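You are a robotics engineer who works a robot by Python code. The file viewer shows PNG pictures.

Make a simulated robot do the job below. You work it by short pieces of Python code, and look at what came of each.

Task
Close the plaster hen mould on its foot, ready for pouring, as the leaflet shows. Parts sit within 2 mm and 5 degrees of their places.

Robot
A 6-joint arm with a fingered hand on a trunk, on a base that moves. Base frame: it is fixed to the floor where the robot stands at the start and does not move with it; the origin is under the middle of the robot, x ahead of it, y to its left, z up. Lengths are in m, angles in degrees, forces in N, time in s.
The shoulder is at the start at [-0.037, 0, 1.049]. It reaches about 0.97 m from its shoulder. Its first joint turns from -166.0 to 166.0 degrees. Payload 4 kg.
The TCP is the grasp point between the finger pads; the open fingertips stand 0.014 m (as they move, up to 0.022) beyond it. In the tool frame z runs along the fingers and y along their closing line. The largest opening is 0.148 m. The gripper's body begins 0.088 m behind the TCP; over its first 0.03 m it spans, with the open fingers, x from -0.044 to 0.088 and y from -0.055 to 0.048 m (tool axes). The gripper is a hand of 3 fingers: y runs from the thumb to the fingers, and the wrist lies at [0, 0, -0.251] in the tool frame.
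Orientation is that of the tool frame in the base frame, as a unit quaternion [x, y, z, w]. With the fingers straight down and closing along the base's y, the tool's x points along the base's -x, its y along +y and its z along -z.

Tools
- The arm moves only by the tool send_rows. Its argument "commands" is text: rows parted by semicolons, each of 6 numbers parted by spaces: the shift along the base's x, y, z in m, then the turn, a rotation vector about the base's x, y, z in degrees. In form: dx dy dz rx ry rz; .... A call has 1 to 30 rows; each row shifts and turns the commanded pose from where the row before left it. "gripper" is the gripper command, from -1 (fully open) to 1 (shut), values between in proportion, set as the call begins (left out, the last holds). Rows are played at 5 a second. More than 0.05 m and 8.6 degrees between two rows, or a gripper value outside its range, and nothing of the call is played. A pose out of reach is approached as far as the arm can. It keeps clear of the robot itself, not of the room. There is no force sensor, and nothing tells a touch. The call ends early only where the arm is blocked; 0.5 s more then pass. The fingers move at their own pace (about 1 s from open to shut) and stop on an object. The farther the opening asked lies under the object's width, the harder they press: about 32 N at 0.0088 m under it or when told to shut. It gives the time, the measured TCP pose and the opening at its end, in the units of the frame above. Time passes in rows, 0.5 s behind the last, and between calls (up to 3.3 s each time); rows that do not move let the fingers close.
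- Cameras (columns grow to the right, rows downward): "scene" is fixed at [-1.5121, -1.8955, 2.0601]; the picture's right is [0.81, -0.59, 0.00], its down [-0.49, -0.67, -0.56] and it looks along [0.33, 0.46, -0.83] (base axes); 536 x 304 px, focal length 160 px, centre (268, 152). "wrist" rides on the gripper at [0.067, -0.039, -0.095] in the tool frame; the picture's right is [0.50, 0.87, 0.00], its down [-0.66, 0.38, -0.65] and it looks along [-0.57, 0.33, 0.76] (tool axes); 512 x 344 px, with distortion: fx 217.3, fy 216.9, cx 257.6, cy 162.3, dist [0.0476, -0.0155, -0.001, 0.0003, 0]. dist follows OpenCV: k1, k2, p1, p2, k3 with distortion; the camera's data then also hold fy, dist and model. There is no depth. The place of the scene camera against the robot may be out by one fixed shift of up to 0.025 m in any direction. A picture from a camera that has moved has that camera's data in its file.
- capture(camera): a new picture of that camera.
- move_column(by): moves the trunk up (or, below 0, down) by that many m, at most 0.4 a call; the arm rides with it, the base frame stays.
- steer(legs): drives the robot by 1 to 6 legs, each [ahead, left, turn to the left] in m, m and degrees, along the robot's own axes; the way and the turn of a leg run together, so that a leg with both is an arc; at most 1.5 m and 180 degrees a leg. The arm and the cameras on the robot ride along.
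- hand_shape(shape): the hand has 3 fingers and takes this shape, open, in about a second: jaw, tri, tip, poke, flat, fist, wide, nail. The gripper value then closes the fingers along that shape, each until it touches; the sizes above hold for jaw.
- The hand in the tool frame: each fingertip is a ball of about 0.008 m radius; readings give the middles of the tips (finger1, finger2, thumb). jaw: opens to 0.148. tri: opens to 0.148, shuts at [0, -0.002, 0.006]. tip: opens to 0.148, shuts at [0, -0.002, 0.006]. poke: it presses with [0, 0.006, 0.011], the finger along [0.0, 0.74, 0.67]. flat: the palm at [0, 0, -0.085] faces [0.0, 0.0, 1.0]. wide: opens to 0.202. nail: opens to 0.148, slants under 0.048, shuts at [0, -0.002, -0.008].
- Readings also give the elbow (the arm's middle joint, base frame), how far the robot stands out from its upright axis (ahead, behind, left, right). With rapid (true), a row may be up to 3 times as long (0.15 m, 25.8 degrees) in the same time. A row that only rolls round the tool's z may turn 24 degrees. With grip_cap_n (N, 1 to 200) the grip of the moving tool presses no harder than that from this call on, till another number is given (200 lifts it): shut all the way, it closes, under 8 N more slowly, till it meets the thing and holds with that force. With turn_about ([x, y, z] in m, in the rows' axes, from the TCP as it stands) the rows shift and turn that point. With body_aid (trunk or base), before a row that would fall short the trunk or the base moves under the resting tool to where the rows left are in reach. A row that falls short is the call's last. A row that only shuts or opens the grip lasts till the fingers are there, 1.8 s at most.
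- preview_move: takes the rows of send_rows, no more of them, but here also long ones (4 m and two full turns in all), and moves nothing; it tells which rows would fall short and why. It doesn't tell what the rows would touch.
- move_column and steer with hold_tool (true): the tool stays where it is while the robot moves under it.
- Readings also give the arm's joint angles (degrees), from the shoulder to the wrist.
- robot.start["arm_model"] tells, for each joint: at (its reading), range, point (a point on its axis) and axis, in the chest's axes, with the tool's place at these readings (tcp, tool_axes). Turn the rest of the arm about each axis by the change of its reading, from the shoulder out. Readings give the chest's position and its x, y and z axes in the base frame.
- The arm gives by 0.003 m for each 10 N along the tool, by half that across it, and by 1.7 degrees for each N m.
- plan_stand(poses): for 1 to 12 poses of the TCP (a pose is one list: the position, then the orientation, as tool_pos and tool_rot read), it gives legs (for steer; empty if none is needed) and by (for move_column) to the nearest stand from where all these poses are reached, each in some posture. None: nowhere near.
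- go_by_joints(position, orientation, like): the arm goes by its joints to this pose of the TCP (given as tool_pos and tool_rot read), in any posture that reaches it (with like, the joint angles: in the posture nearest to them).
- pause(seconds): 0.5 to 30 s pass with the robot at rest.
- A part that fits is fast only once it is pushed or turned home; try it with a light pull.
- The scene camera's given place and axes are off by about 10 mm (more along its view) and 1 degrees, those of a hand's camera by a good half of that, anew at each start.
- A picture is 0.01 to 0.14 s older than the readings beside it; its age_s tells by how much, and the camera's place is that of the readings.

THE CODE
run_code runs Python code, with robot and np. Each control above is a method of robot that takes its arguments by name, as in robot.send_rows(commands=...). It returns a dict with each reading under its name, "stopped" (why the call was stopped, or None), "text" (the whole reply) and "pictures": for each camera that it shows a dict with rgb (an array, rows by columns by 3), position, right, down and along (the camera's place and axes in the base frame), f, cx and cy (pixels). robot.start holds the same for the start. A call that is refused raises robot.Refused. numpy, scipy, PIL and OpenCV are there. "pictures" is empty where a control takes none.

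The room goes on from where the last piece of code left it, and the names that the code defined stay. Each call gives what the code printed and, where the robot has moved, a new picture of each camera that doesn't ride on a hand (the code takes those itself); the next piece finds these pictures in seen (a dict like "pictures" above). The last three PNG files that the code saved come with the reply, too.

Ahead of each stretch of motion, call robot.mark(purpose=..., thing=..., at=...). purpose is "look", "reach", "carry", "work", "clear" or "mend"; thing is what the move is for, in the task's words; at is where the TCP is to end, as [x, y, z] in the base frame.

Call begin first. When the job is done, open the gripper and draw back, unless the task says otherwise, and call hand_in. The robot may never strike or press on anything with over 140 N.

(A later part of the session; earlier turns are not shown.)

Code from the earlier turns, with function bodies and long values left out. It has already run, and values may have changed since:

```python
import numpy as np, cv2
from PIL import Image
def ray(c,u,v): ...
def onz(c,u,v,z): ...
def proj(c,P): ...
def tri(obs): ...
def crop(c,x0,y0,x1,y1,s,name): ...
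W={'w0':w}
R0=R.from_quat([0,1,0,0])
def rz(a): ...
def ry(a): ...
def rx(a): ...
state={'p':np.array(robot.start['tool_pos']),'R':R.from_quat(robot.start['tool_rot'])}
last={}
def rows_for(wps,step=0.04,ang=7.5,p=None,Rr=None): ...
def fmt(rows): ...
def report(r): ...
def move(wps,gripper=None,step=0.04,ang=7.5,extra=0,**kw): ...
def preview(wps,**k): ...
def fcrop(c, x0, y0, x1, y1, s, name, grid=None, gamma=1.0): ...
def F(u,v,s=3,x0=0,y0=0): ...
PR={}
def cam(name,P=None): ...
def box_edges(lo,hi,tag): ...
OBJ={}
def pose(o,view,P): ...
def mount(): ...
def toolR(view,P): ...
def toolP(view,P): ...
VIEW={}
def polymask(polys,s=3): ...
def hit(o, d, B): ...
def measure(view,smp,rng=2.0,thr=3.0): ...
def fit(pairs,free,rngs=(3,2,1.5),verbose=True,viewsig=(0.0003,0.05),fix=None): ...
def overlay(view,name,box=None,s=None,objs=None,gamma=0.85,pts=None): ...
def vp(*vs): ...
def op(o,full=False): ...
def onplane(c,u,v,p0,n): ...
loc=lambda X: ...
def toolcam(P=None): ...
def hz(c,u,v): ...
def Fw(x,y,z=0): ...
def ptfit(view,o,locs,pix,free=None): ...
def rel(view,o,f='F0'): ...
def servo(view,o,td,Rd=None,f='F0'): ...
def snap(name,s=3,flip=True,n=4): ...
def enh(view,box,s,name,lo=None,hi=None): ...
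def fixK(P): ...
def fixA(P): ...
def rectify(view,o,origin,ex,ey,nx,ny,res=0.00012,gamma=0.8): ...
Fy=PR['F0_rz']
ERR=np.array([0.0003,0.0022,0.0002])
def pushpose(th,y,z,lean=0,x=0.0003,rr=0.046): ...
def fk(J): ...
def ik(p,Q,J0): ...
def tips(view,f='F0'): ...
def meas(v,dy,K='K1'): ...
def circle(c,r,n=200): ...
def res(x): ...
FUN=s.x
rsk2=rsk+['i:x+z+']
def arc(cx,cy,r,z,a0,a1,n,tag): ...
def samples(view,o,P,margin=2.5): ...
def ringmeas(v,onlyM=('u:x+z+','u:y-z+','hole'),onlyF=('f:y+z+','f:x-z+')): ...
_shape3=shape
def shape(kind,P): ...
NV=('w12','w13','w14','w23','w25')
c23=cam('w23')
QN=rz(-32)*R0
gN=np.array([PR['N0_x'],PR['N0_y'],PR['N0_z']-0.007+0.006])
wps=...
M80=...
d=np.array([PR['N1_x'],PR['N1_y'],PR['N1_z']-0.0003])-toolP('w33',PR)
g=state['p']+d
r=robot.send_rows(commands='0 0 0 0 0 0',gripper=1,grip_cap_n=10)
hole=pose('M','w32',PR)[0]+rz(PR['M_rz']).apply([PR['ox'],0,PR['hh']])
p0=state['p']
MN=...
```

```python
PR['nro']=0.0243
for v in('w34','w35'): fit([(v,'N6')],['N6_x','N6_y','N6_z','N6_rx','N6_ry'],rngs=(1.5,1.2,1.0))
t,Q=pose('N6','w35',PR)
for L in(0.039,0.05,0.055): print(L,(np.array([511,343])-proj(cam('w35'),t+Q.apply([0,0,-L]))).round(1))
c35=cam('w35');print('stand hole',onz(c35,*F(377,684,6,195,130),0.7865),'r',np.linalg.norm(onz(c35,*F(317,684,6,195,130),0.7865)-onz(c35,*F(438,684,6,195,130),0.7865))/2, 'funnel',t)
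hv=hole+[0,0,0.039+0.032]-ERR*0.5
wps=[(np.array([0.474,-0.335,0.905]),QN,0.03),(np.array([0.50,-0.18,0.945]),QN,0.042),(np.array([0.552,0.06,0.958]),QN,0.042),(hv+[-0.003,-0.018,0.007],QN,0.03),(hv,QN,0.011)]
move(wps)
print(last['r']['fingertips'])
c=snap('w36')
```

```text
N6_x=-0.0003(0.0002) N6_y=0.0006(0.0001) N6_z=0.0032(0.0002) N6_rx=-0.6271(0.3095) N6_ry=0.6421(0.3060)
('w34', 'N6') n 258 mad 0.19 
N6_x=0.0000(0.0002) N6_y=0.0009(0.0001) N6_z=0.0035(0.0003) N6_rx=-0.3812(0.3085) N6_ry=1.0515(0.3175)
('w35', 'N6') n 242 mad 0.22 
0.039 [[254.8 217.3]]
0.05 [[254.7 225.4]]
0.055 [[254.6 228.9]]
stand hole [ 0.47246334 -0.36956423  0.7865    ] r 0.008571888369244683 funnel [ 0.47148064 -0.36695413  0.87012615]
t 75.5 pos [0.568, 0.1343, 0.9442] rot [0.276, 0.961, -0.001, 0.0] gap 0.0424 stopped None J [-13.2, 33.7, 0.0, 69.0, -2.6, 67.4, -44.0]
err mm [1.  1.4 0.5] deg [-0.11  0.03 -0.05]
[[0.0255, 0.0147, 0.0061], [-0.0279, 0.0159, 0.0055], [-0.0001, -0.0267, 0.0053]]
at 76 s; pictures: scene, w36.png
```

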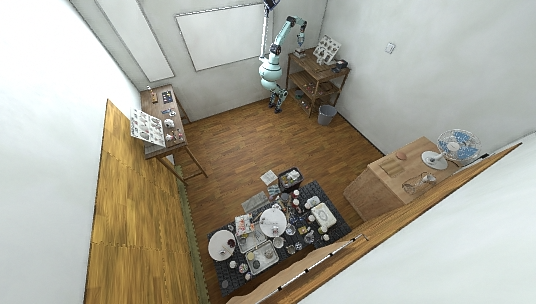

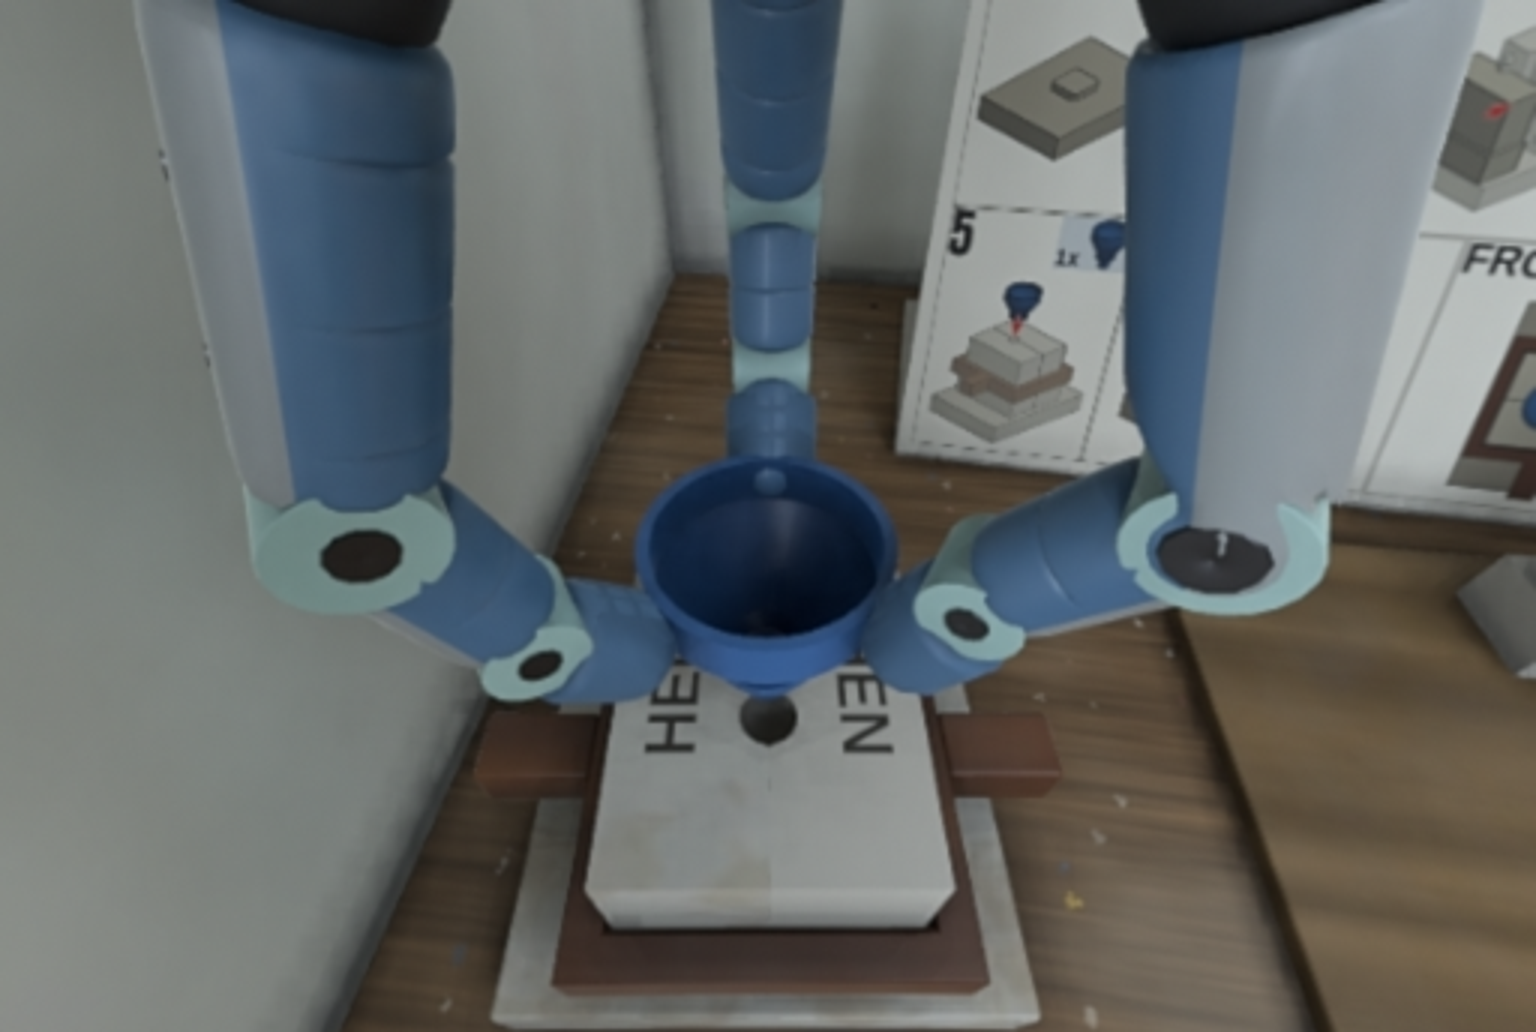

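```python
MN2=np.maximum(MN,polymask([[(630,540),(680,470),(770,450),(860,475),(905,550),(870,660),(790,700),(745,700),(670,660)]]))
VIEW['w36']=dict(objs=['N6'],mask=MN)
fit([('w36','N6')],['N6_x','N6_y','N6_z','N6_rx','N6_ry'],rngs=(1.5,1.2,1.0))
VIEW['w36']=dict(objs=['M','R1','F0'],mask=MN2,skip={'R1':rsk2},only={'M':['u:x+z+','u:y-z+','u:x-z+','u:y+z+','u:x-y-','u:x-y+','hole'],'F0':['f:x+z+','f:y+z+','f:y-z+']})
fit([('w36',o) for o in('M','R1','F0')],vp('w36'),rngs=(4,2,1.5),viewsig=(0.001,0.12))
print({k:round(float(PR[k]),4) for k in vp('w36')})
tt,QQ=rel('w36','N6','M');print('tip in M',((tt+QQ.apply([0,0,-0.053]))*1000).round(1),'hole',PR['ox']*1000,PR['hh']*1000)
t,Q=pose('N6','w36',PR)
overlay('w36','a.png',box=(150,140,365,344),pts=np.vstack([circle(t+Q.apply([0,0,-0.039]),0.011,30),circle(t+Q.apply([0,0,-0.053]),0.005,16)]))
```

```text
N6_x=-0.0000(0.0002) N6_y=0.0013(0.0001) N6_z=0.0035(0.0003) N6_rx=-0.7449(0.3198) N6_ry=0.7902(0.3333)
('w36', 'N6') n 254 mad 0.20 

('w36', 'M') n 164 mad 0.50 hole 0.7 u:x-y- 0.5 u:x-z+ -0.8
('w36', 'R1') n 233 mad 0.56 i:y+z+ -1.0 i:y-z+ -0.6 o:x-y- -0.9 o:x-z+ 0.4 o:y+z+ -0.6 o:y-z+ -1.1 s:x-y- -0.6 s:x-z+ 0.7 s:y-z+ -0.6 t:x-y+ -0.7
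('w36', 'F0') n 78 mad 0.08 
{'w36_x': -0.0019, 'w36_y': 0.0008, 'w36_z': 0.0, 'w36_rx': 0.1184, 'w36_ry': -0.0723, 'w36_rz': 0.0223}
N6 in M [ -8.1   1.  159.9] [ -0.66   0.86 -30.09]
tip in M [ -9.1   0.9 106.9] hole -8.012798378487089 85.64766341774957
a.png w36 [150, 140, 365, 344] 5
at 76 s; pictures: a.png
```

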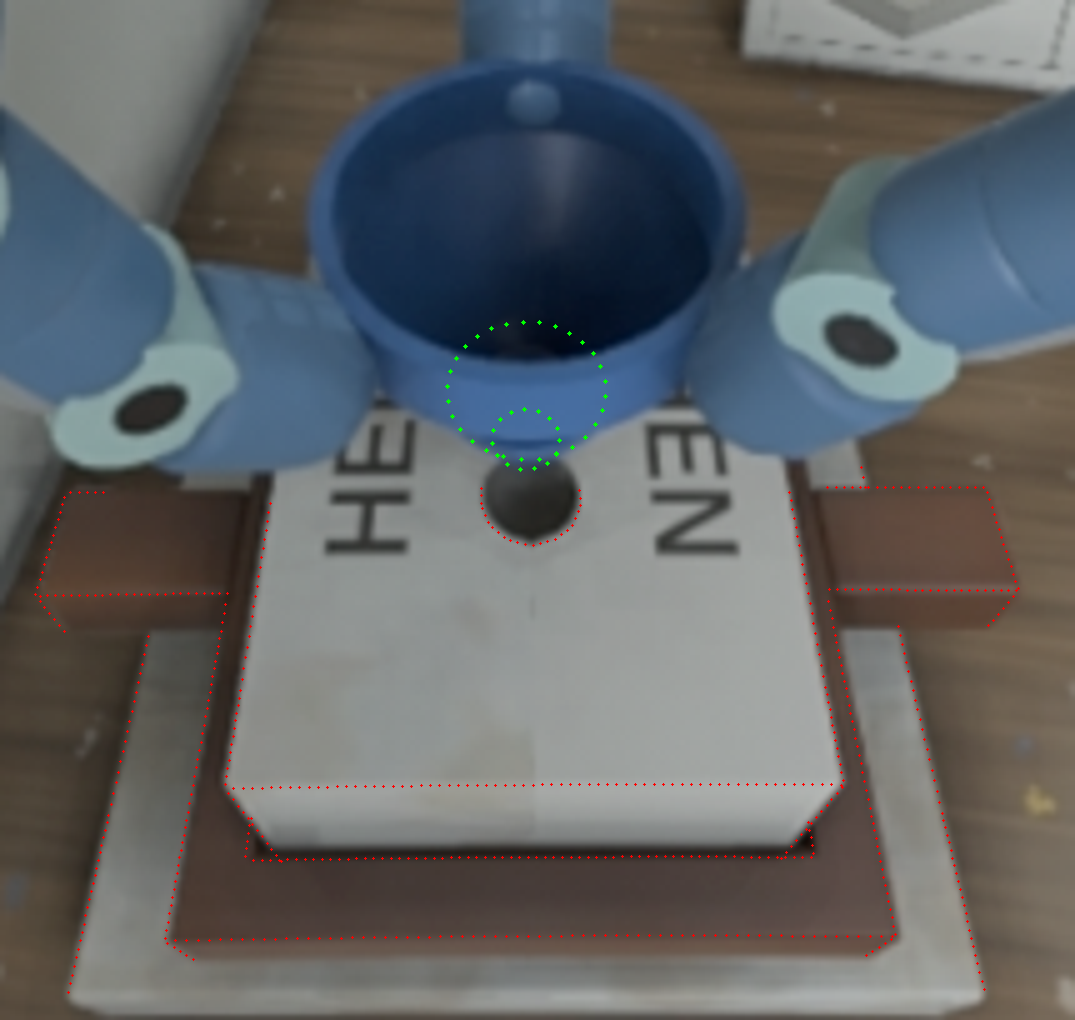

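```python
V3=('w31','w32','w36')
VIEW['w36']['only']['F0']=['f:x+z+','f:y+z+','f:y-z+','f:x-z-']
fit([(v,o) for v in V3 for o in('M','R1','F0')],vp(*V3)+op('R1',True)+['M_x','M_y','M_rz','hh'],rngs=(3,2,1.5),viewsig=(0.0012,0.12))
print({k:round(float(PR[k]),4) for k in vp(*V3)})
rel('w36','M');rel('w36','R1')
tt,QQ=rel('w36','N6','M');print('tip in M',((tt+QQ.apply([0,0,-0.053]))*1000).round(1),'hole',PR['ox']*1000,PR['hh']*1000)
overlay('w36','a.png',box=(150,200,365,344))
```

```text
R1_x=0.5753(0.0002) R1_y=0.1336(0.0001) R1_z=0.8214(0.0003) R1_rx=-0.0819(0.1510) R1_ry=0.0416(0.2400) R1_rz=-2.0073(0.0713) M_x=0.5753(0.0001) M_y=0.1335(0.0001) M_rz=-1.9721(0.0791) hh=0.0875(0.0003)
('w31', 'M') n 310 mad 0.09 
('w31', 'R1') n 397 mad 0.21 i:y+z+ -0.5 o:y-z+ 1.3 t:x-z+ 1.1 t:y+z+ 0.4
('w31', 'F0') n 3 mad 0.21 
('w32', 'M') n 254 mad 0.12 hole 0.4
('w32', 'R1') n 299 mad 0.19 o:x+y+ -0.4 o:x+z+ 0.4 o:y+z+ 0.4 s:x-y- -0.5 s:x-z+ -1.2
('w32', 'F0') n 91 mad 0.16 f:x+z+ 0.6
('w36', 'M') n 163 mad 0.42 u:x-y- 1.0 u:x-z+ -0.4 u:y-z+ 1.2
('w36', 'R1') n 235 mad 0.27 i:x-z+ -0.4 i:y+z+ -1.0 s:x+z+ 0.4 s:x-z+ 0.9 s:y-z+ 0.4 t:x+z+ -1.1 t:x-y+ -0.5 t:x-z+ 0.6
('w36', 'F0') n 80 mad 0.08 
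{'w31_x': -0.0016, 'w31_y': 0.0012, 'w31_z': 0.0014, 'w31_rx': -0.1584, 'w31_ry': 0.0435, 'w31_rz': -0.0009, 'w32_x': -0.0018, 'w32_y': 0.0007, 'w32_z': 0.0013, 'w32_rx': -0.1136, 'w32_ry': 0.0353, 'w32_rz': -0.08, 'w36_x': -0.0017, 'w36_y': 0.0011, 'w36_z': 0.0002, 'w36_rx': 0.066, 'w36_ry': -0.099, 'w36_rz': 0.0051}
M in F0 [-0.5 -0.8  0. ] [0.   0.   0.17]
R1 in F0 [-0.5 -0.6 34.3] [-0.08  0.04  0.14]
N6 in M [ -8.    1.4 160.1] [ -0.69   0.81 -30.1 ]
tip in M [ -9.    1.2 107.1] hole -8.012798378487089 87.46785452743185
a.png w36 [150, 200, 365, 344] 6
at 76 s; pictures: a.png
```

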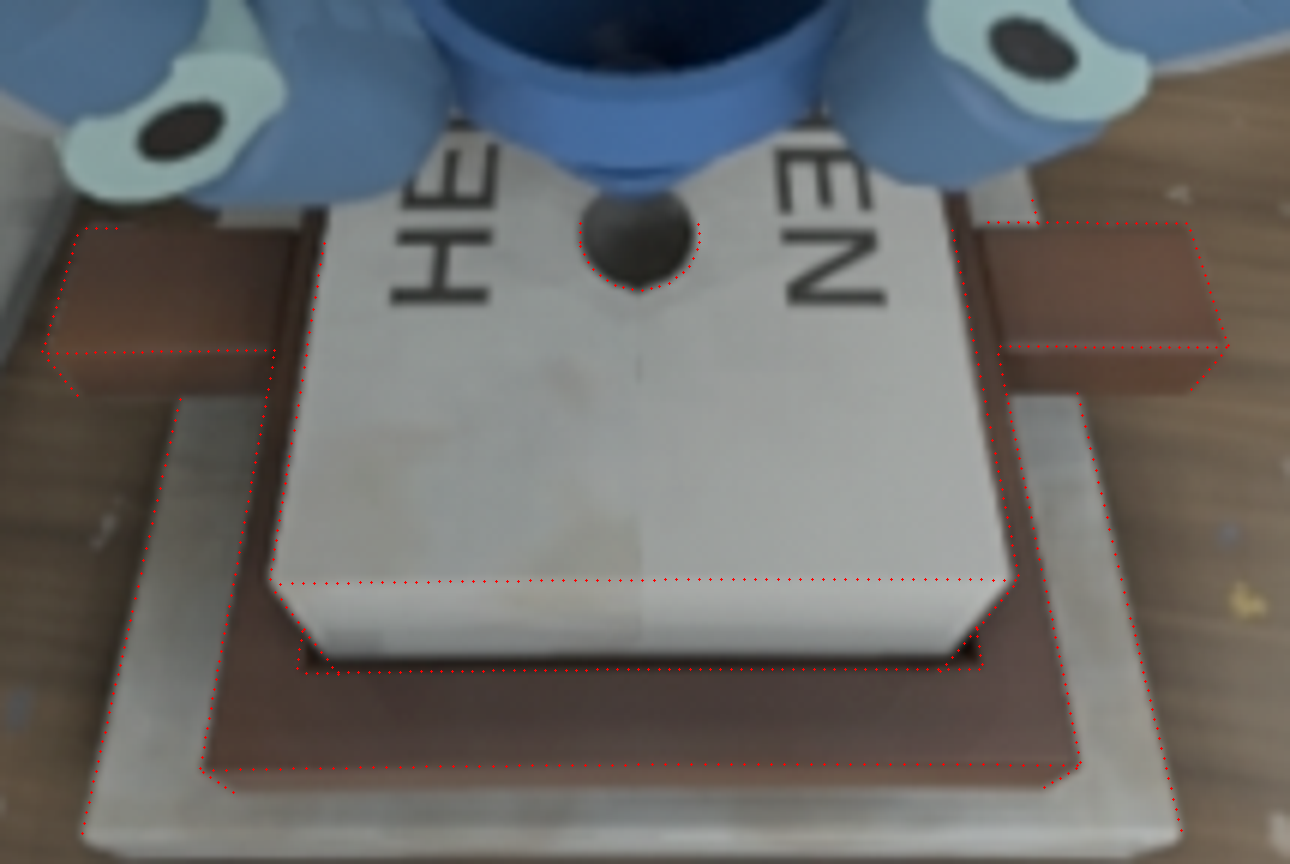

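```python
PR['hh']=0.0856
p0=state['p'];dxy=np.array([0.0007,-0.0010,0])
move([(p0+dxy+[0,0,-0.016],QN,0.0055),(p0+dxy+[0,0,-0.0335],QN,0.003)])
print(last['r']['fingertips'])
c=snap('w37')
def funmeas(v):
    VIEW[v]=dict(objs=['N6'],mask=MN)
    fit([(v,'N6')],['N6_x','N6_y','N6_z','N6_rx','N6_ry'],rngs=(2,1.2,1.0))
    VIEW[v]=dict(objs=['M','R1','F0'],mask=MN2,skip={'R1':rsk2},only={'M':['u:x+z+','u:y-z+','u:x-z+','u:y+z+'],'F0':['f:x+z+','f:y+z+','f:y-z+']})
    fit([(v,o) for o in('M','F0')],vp(v),rngs=(4,2,1.5),viewsig=(0.001,0.12))
    print({k:round(float(PR[k]),4) for k in vp(v)});rel(v,'N6','M')
funmeas('w37')
```

```text
t 77.7 pos [0.5687, 0.1312, 0.9211] rot [0.277, 0.961, 0.002, 0.004] gap 0.0435 stopped None J [-12.9, 35.0, 0.0, 70.7, -2.5, 63.9, -44.1]
err mm [ 1.  -0.7 10.9] deg [ 0.09 -0.5  -0.16]
[[0.026, 0.0148, 0.0049], [-0.0273, 0.0166, 0.0053], [0.0003, -0.0261, 0.0048]]
N6_x=0.0006(0.0004) N6_y=0.0015(0.0001) N6_z=0.0036(0.0004) N6_rx=-2.7714(0.3662) N6_ry=-1.4761(0.5686)
('w37', 'N6') n 169 mad 0.21 

('w37', 'M') n 128 mad 0.09 u:x+z+ -0.5
('w37', 'F0') n 88 mad 0.08 
{'w37_x': -0.0015, 'w37_y': -0.0006, 'w37_z': 0.0, 'w37_rx': 0.3045, 'w37_ry': 0.0326, 'w37_rz': 0.0312}
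N6 in M [ -7.2  -0.9 136.6] [ -2.2   -1.55 -30.1 ]
at 78 s; pictures: scene, w37.png
```

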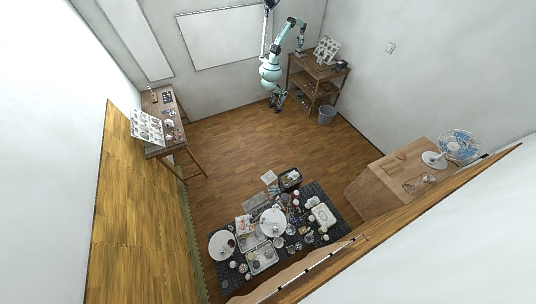

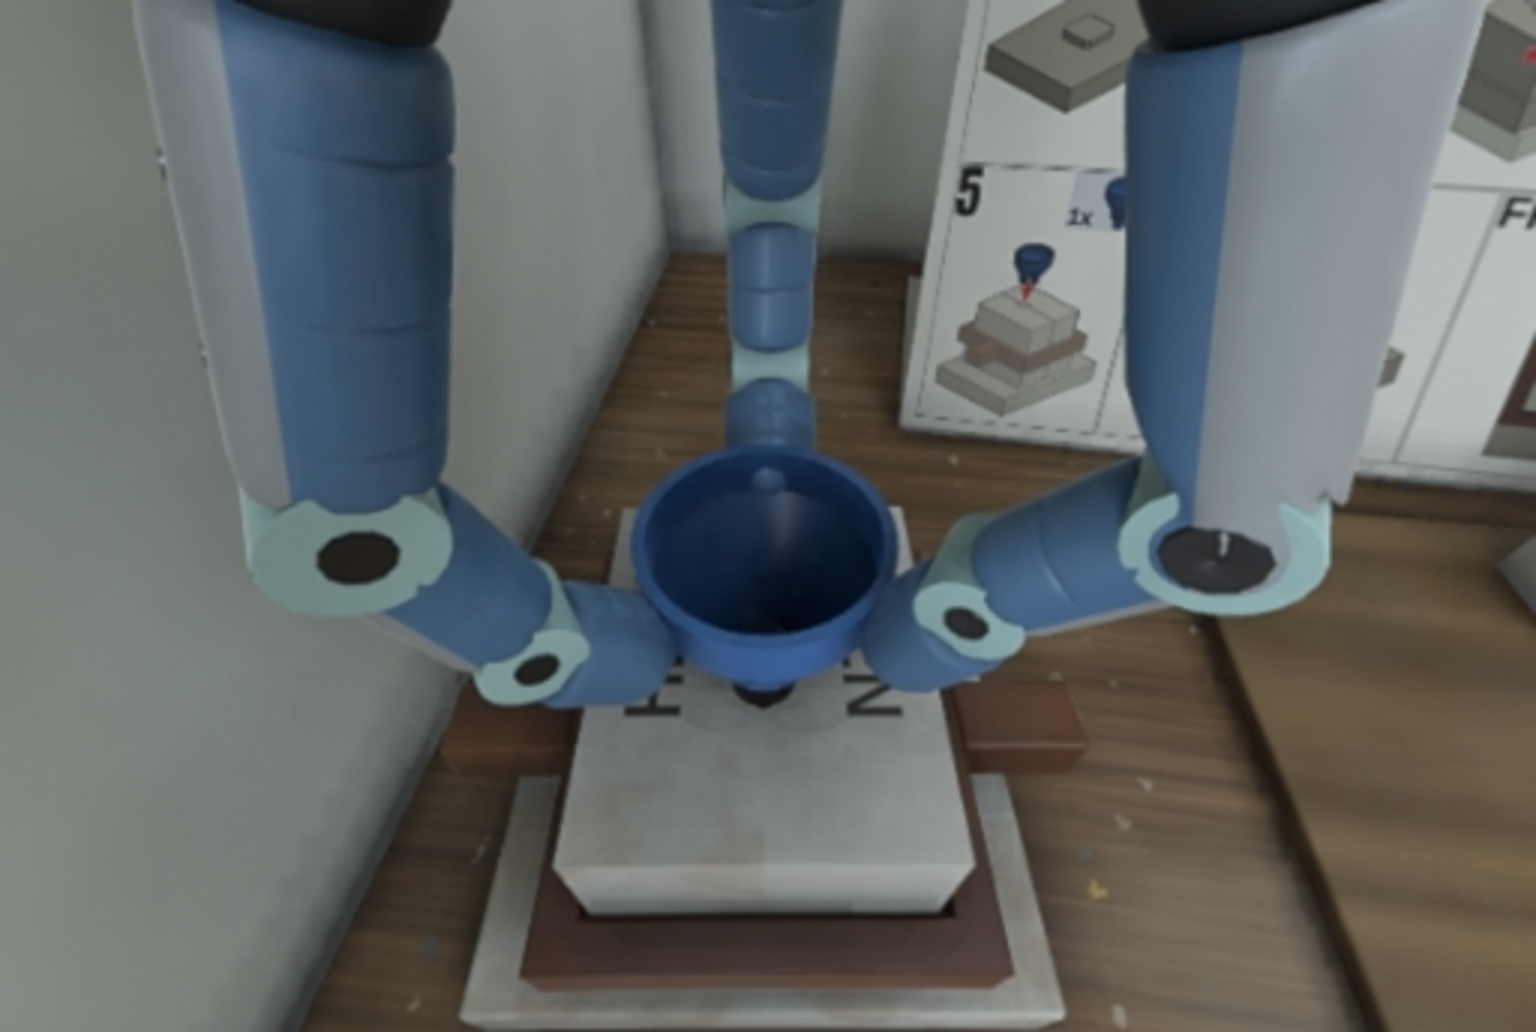

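```python
robot.mark(purpose='mend',thing='funnel',at=(state['p']+[0,0,0.014]).tolist())
move([(state['p']+[0,0,0.0145],QN,0.005)])
print(last['r']['fingertips'])
c=snap('w38',n=8);funmeas('w38')
ims=[]
for v in('w35','w36','w37','w38'):
    im=W[v]['rgb'][::-1,::-1][205:255,232:282];im=(255*(im/255.)**0.55).astype(np.uint8)
    ims.append(np.array(Image.fromarray(im).resize((600,600),Image.BICUBIC)))
Image.fromarray(np.vstack([np.hstack(ims[:2]),np.hstack(ims[2:])])).save('a.png')
```

```text
t 78.7 pos [0.5685, 0.1326, 0.9261] rot [0.275, 0.961, -0.001, 0.0] gap 0.043 stopped None J [-13.0, 34.8, 0.0, 70.1, -2.6, 65.2, -44.1]
err mm [0.8 0.7 1.4] deg [-0.11  0.03  0.06]
[[0.0253, 0.015, 0.0062], [-0.0283, 0.0158, 0.0053], [0.0003, -0.0261, 0.0048]]
N6_x=-0.0003(0.0002) N6_y=0.0013(0.0001) N6_z=0.0049(0.0002) N6_rx=-0.1640(0.3127) N6_ry=-0.1266(0.3285)
('w38', 'N6') n 251 mad 0.20 rim -0.4

('w38', 'M') n 122 mad 0.08 
('w38', 'F0') n 86 mad 0.12 
{'w38_x': -0.0005, 'w38_y': -0.0004, 'w38_z': -0.0014, 'w38_rx': 0.3821, 'w38_ry': 0.0223, 'w38_rz': 0.0049}
N6 in M [ -7.6  -0.3 143. ] [  0.04   0.06 -30.06]
at 79 s; pictures: scene, w38.png, a.png
```

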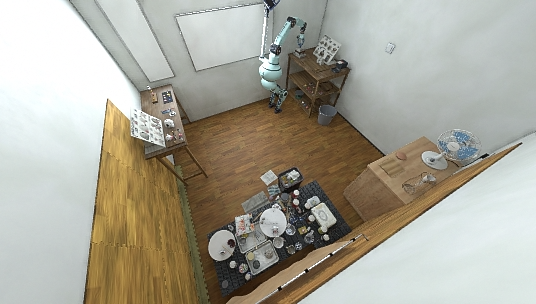

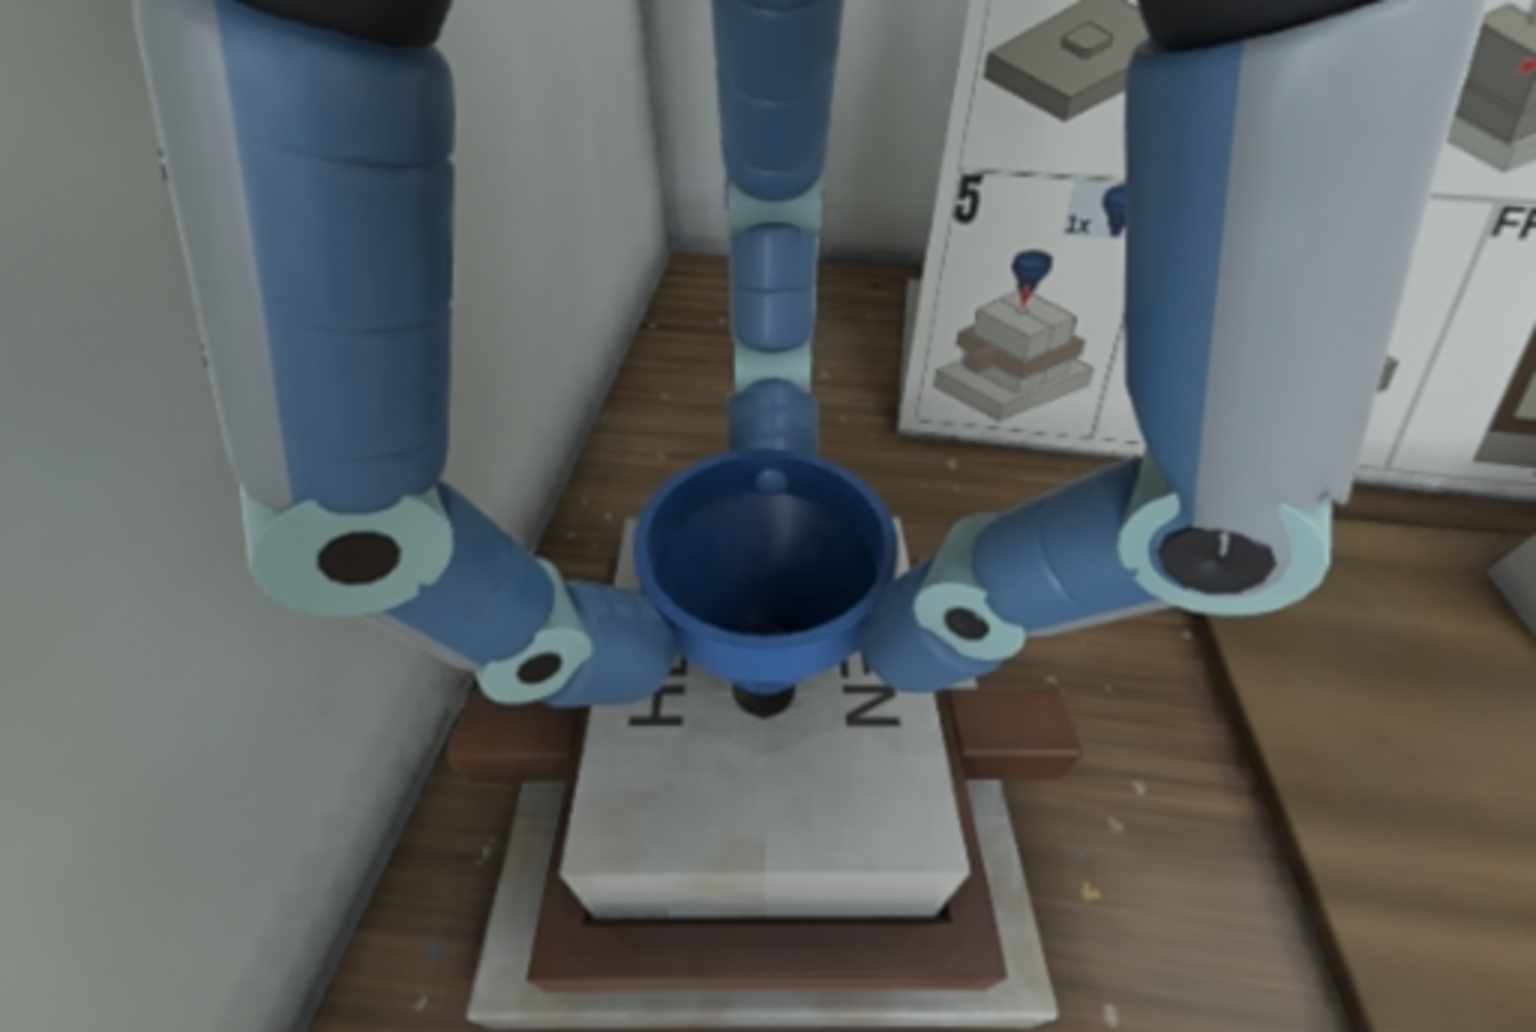

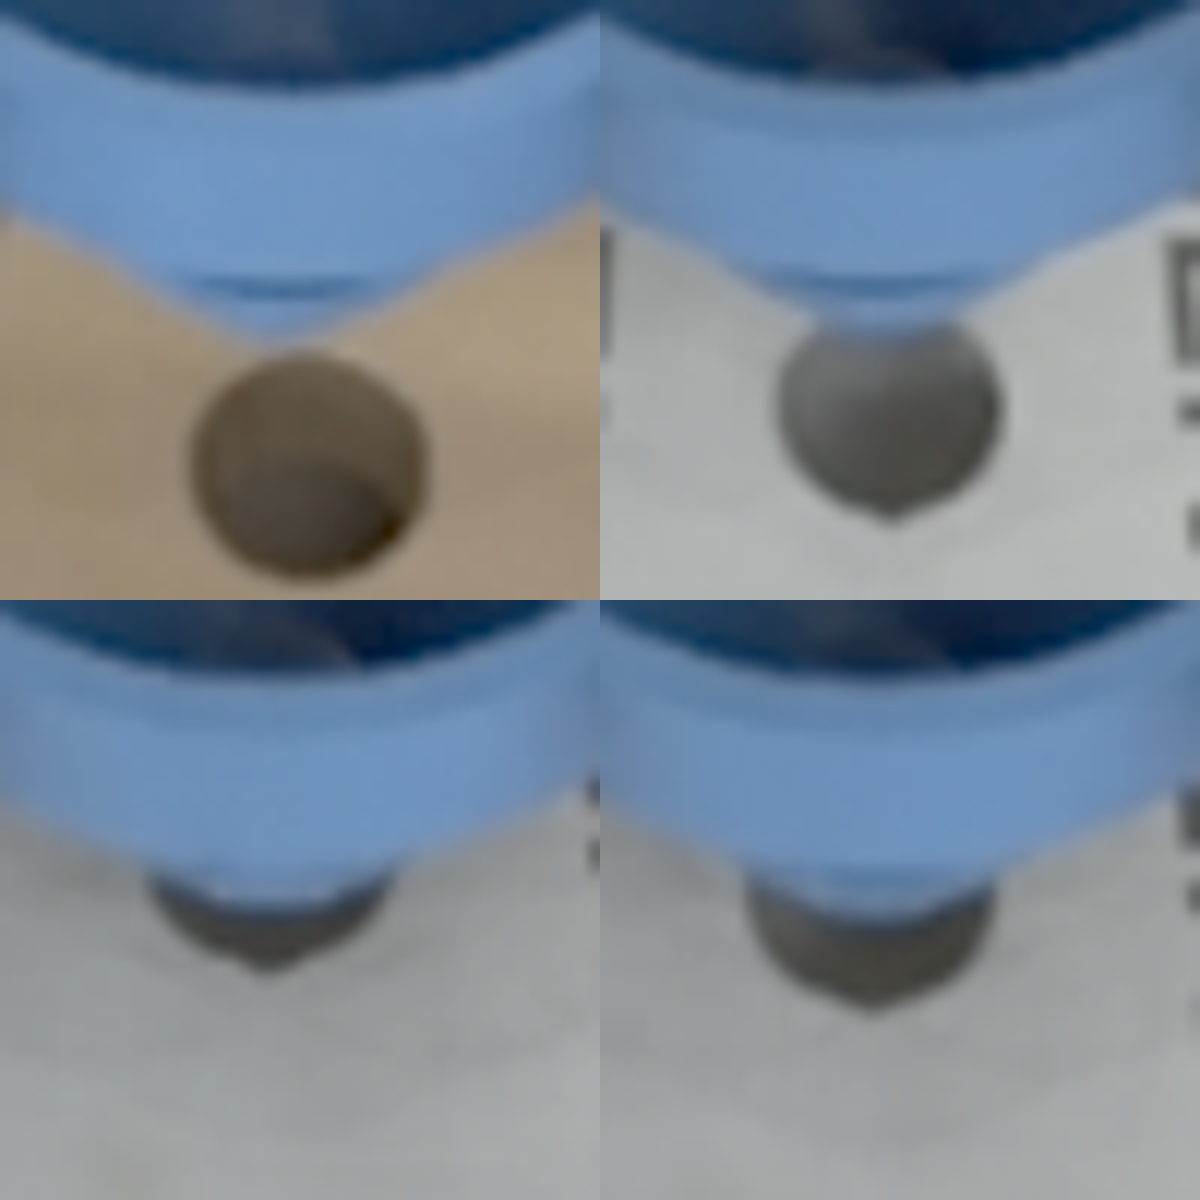

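```python
# calibrate rim radii in the gripped picture, where the funnel still stood in its stand
PR.update(N6_z=0.0012,N6_rx=0,N6_ry=0,N6_x=0.0013,N6_y=0.0016)
VIEW['w34']=dict(objs=['N6'],mask=MN)
fit([('w34','N6')],['N6_x','N6_y','nro','nri'],rngs=(2,1.2,1.0))
print('rim world',pose('N6','w34',PR)[0])
for v in('w36','w37','w38'):
    sv=VIEW[v];VIEW[v]=dict(objs=['N6'],mask=MN)
    fit([(v,'N6')],['N6_x','N6_y','N6_z','N6_rx','N6_ry'],rngs=(2.5,1.2,1.0));VIEW[v]=sv
    tt,QQ=rel(v,'N6','M');print('  tip',((tt+QQ.apply([0,0,-0.051]))*1000).round(1))
t,Q=pose('N6','w38',PR);tm,Qm=pose('M','w38',PR)
overlay('w38','a.png',box=(225,195,290,255),pts=np.vstack([circle(t+Q.apply([0,0,-0.0385]),0.012,60),circle(t+Q.apply([0,0,-0.052]),0.006,30),circle(tm+Qm.apply([PR['ox'],0,PR['hh']]),0.0081,40)]))
fcrop(W['w4'],285,0,340,40,20,'b.png',gamma=0.7)
fcrop(W['w34'],225,195,290,255,12,'c.png',gamma=0.6)
```

```text
N6_x=0.0012(0.0001) N6_y=0.0013(0.0000) nro=0.0250(0.0001) nri=0.0222(0.0000)
('w34', 'N6') n 255 mad 0.13 
rim world [ 0.47220836 -0.36901685  0.8251069 ]
N6_x=0.0013(0.0002) N6_y=0.0020(0.0001) N6_z=0.0018(0.0003) N6_rx=-0.6171(0.2963) N6_ry=0.5382(0.3172)
('w36', 'N6') n 252 mad 0.09 
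N6 in M [ -6.5   1.4 158.3] [ -0.56   0.55 -30.1 ]
  tip [ -7.2   1.2 107.3]
N6_x=0.0006(0.0002) N6_y=0.0019(0.0001) N6_z=0.0028(0.0003) N6_rx=-1.9204(0.4239) N6_ry=1.6254(0.4465)
('w37', 'N6') n 168 mad 0.14 
N6 in M [ -6.9  -0.6 135.8] [ -1.35   1.55 -30.07]
  tip [-8.7 -0.9 84.9]
N6_x=0.0010(0.0002) N6_y=0.0020(0.0001) N6_z=0.0030(0.0002) N6_rx=0.0431(0.2937) N6_ry=-0.4496(0.3058)
('w38', 'N6') n 253 mad 0.09 
N6 in M [ -6.1  -0.3 141.2] [  0.24  -0.27 -30.06]
  tip [-5.8 -0.2 90.2]
a.png w38 [225, 195, 290, 255] 12
at 79 s; pictures: a.png, b.png, c.png
```

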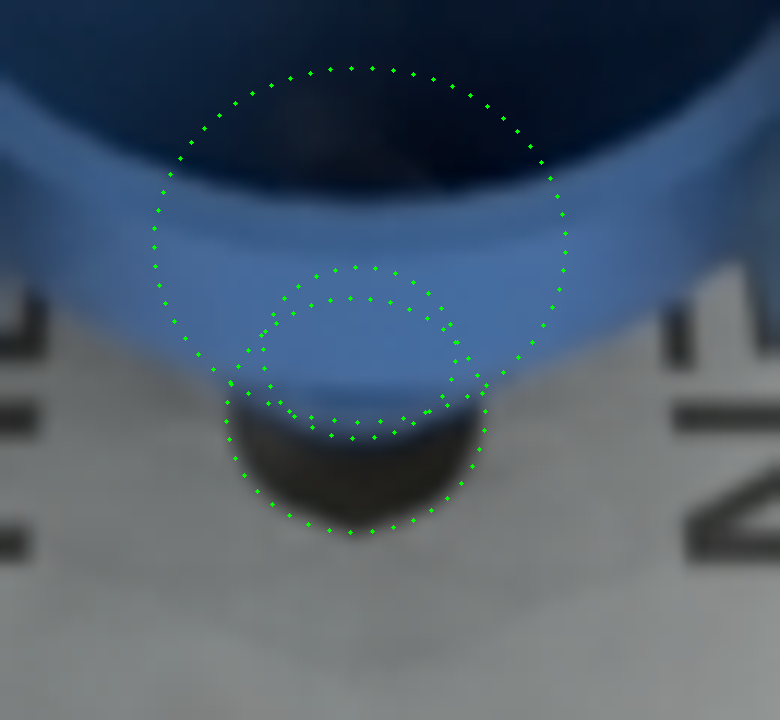

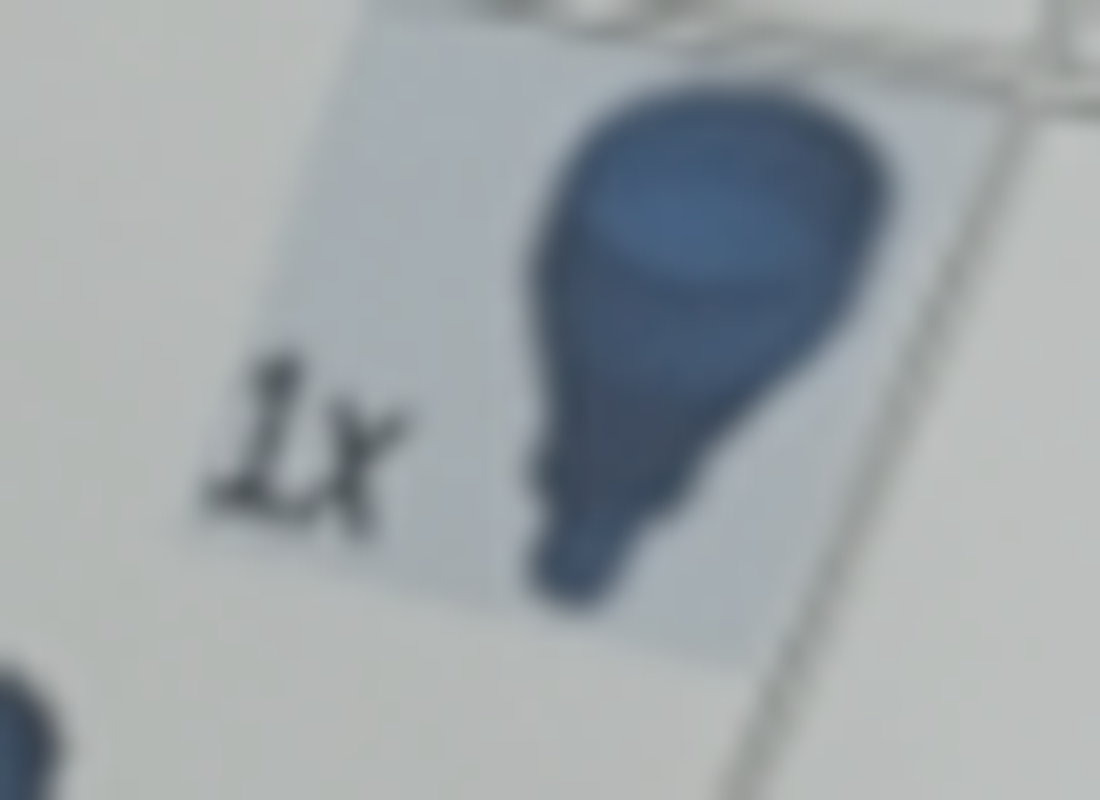

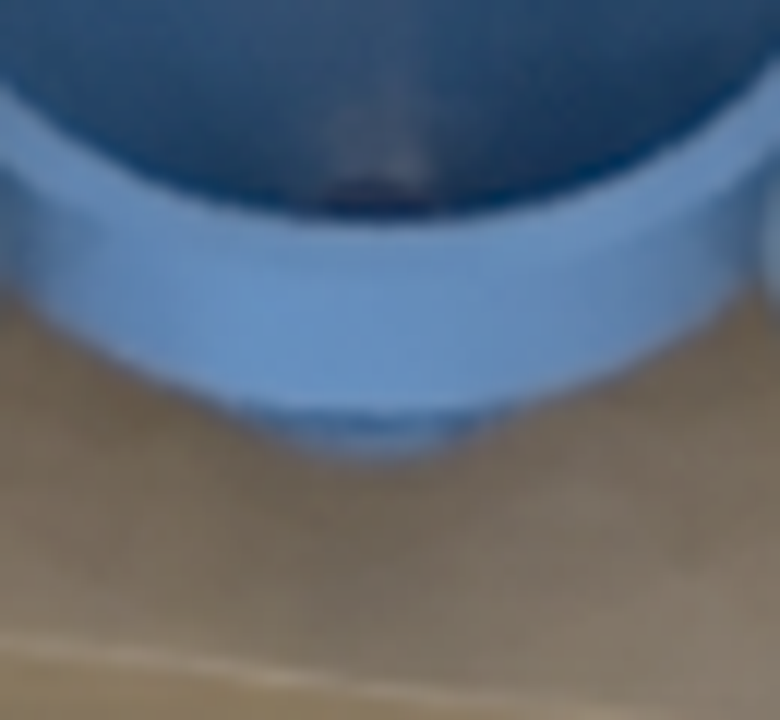

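```python
robot.mark(purpose='carry',thing='funnel, into the pour hole',at=(hole+[0,0,0.036]).tolist())
move([(state['p']+rz(Fy).apply([-0.0021,0.0003,-0.0022]),QN,0.0017)])
c=snap('w39',n=8);funmeas('w39')
def funview(v):
    t,Q=pose('N6',v,PR);tm,Qm=pose('M',v,PR);tt=Qm.inv().apply(t+Q.apply([0,0,-0.051])-tm);print('tip',(tt*1000).round(1))
    overlay(v,'a.png',box=(225,195,290,255),pts=np.vstack([circle(t+Q.apply([0,0,-0.0385]),0.012,60),circle(tm+Qm.apply([PR['ox'],0,PR['hh']]),0.0081,40)]))
funview('w39')
```

```text
t 79.3 pos [0.5664, 0.1321, 0.9238] rot [0.275, 0.961, 0.0, 0.0] gap 0.043 stopped None J [-13.1, 34.6, 0.0, 70.8, -2.6, 64.6, -44.0]
err mm [ 0.8 -0.1  1.3] deg [0.   0.   0.06]
N6_x=0.0011(0.0002) N6_y=0.0020(0.0001) N6_z=0.0031(0.0002) N6_rx=0.1228(0.2915) N6_ry=-0.4635(0.3020)
('w39', 'N6') n 254 mad 0.09 

('w39', 'M') n 119 mad 0.12 
('w39', 'F0') n 86 mad 0.07 
{'w39_x': -0.002, 'w39_y': -0.0002, 'w39_z': 0.0005, 'w39_rx': 0.329, 'w39_ry': 0.0488, 'w39_rz': -0.0102}
N6 in M [-7.600e+00  1.000e-01  1.394e+02] [  0.34  -0.28 -30.11]
tip [-7.2  0.2 88.4]
a.png w39 [225, 195, 290, 255] 12
at 79 s; pictures: scene, w39.png, a.png
```

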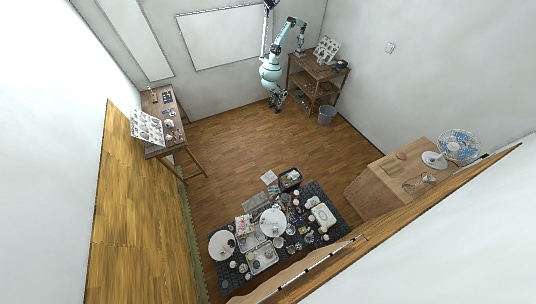

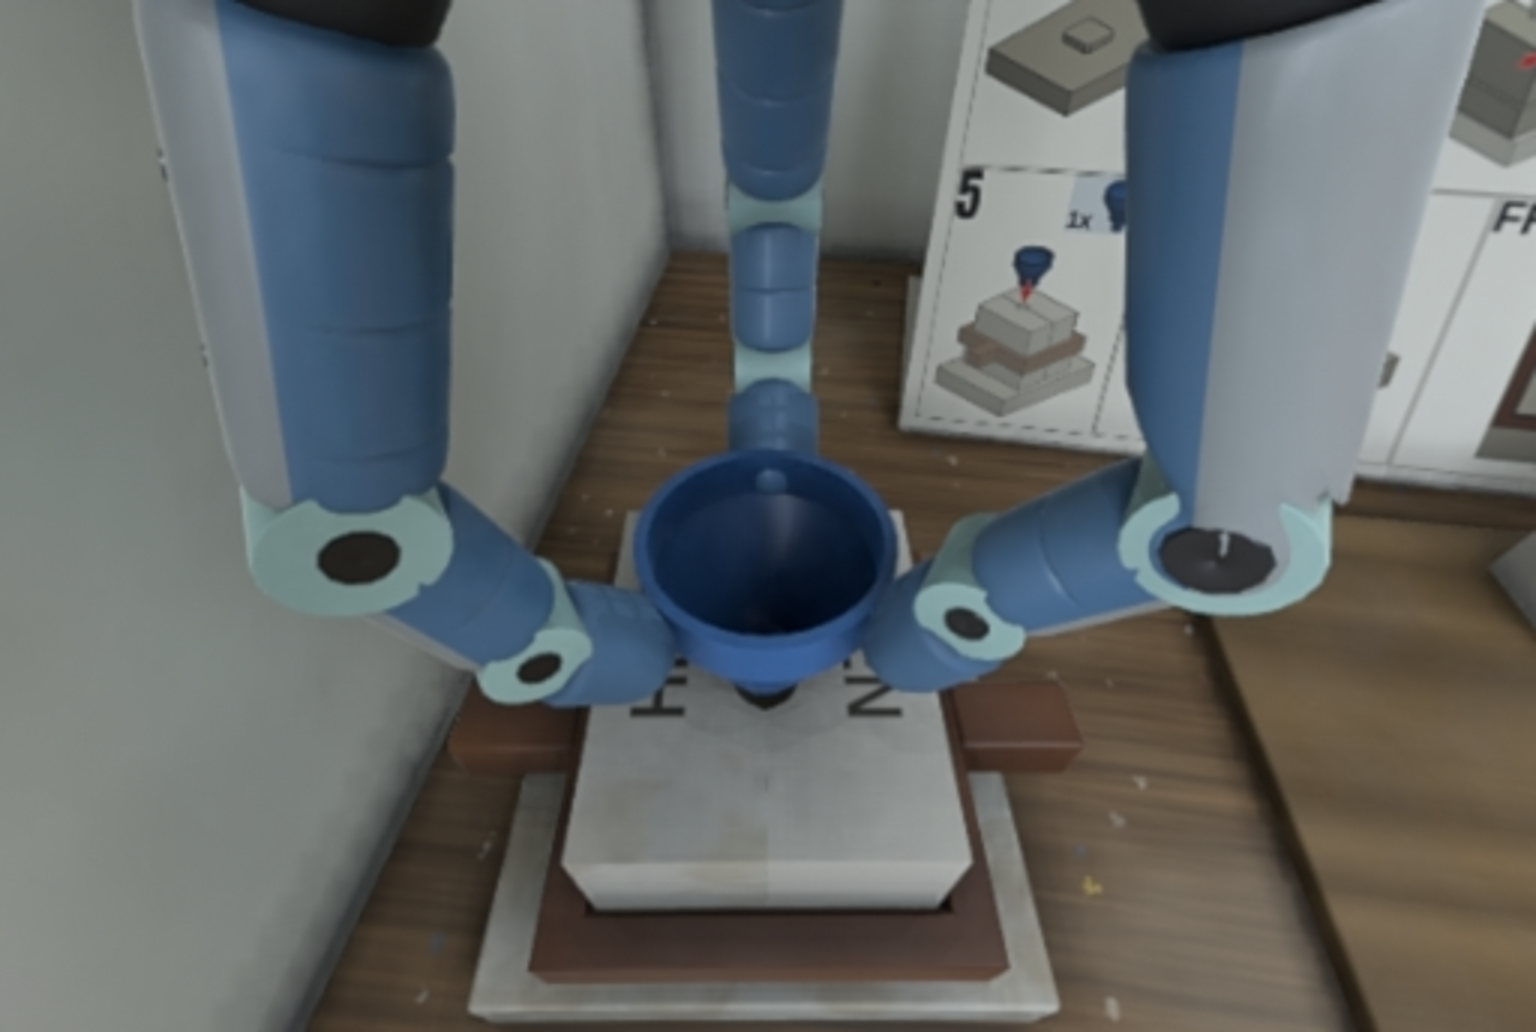

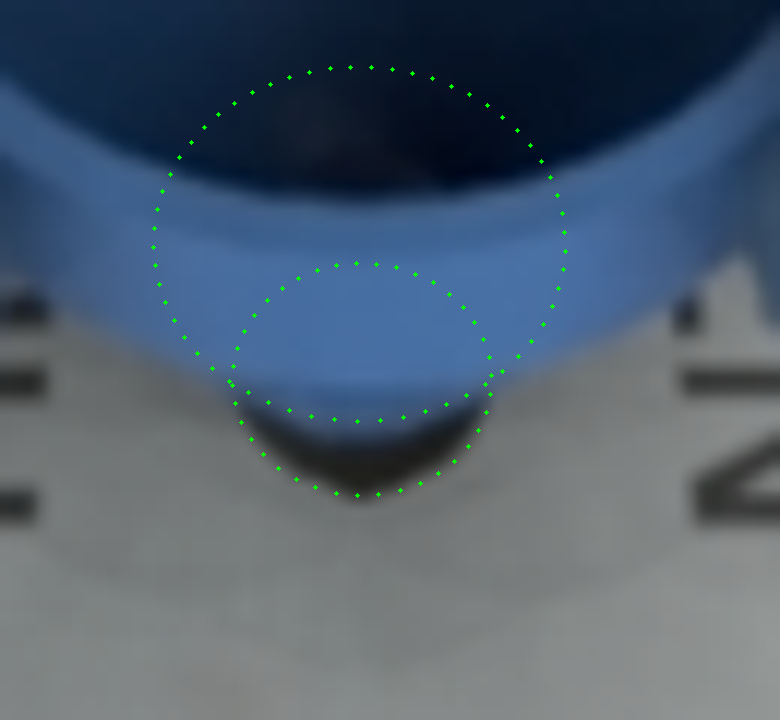

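```python
p0=state['p']
move([(p0+[-0.0006,0,-0.001],QN,0.002),(p0+[-0.0006,0,-0.0075],QN,0.0017)])
c=snap('w40',n=8);funmeas('w40');funview('w40')
```

```text
t 80.5 pos [0.5663, 0.1327, 0.9153] rot [0.275, 0.961, -0.001, 0.0] gap 0.043 stopped None J [-13.1, 34.9, 0.0, 71.4, -2.6, 63.7, -43.9]
err mm [1.3 0.5 0.3] deg [-0.11  0.03  0.06]
N6_x=0.0009(0.0002) N6_y=0.0022(0.0001) N6_z=0.0030(0.0002) N6_rx=0.0298(0.3000) N6_ry=-0.5898(0.3058)
('w40', 'N6') n 256 mad 0.11 

('w40', 'M') n 135 mad 0.09 
('w40', 'F0') n 88 mad 0.07 
{'w40_x': -0.0014, 'w40_y': -0.0005, 'w40_z': 0.0003, 'w40_rx': 0.2268, 'w40_ry': 0.0666, 'w40_rz': 0.017}
N6 in M [ -8.8   0.4 131.9] [  0.29  -0.42 -30.01]
tip [-8.4  0.4 80.9]
a.png w40 [225, 195, 290, 255] 12
at 81 s; pictures: scene, w40.png, a.png
```

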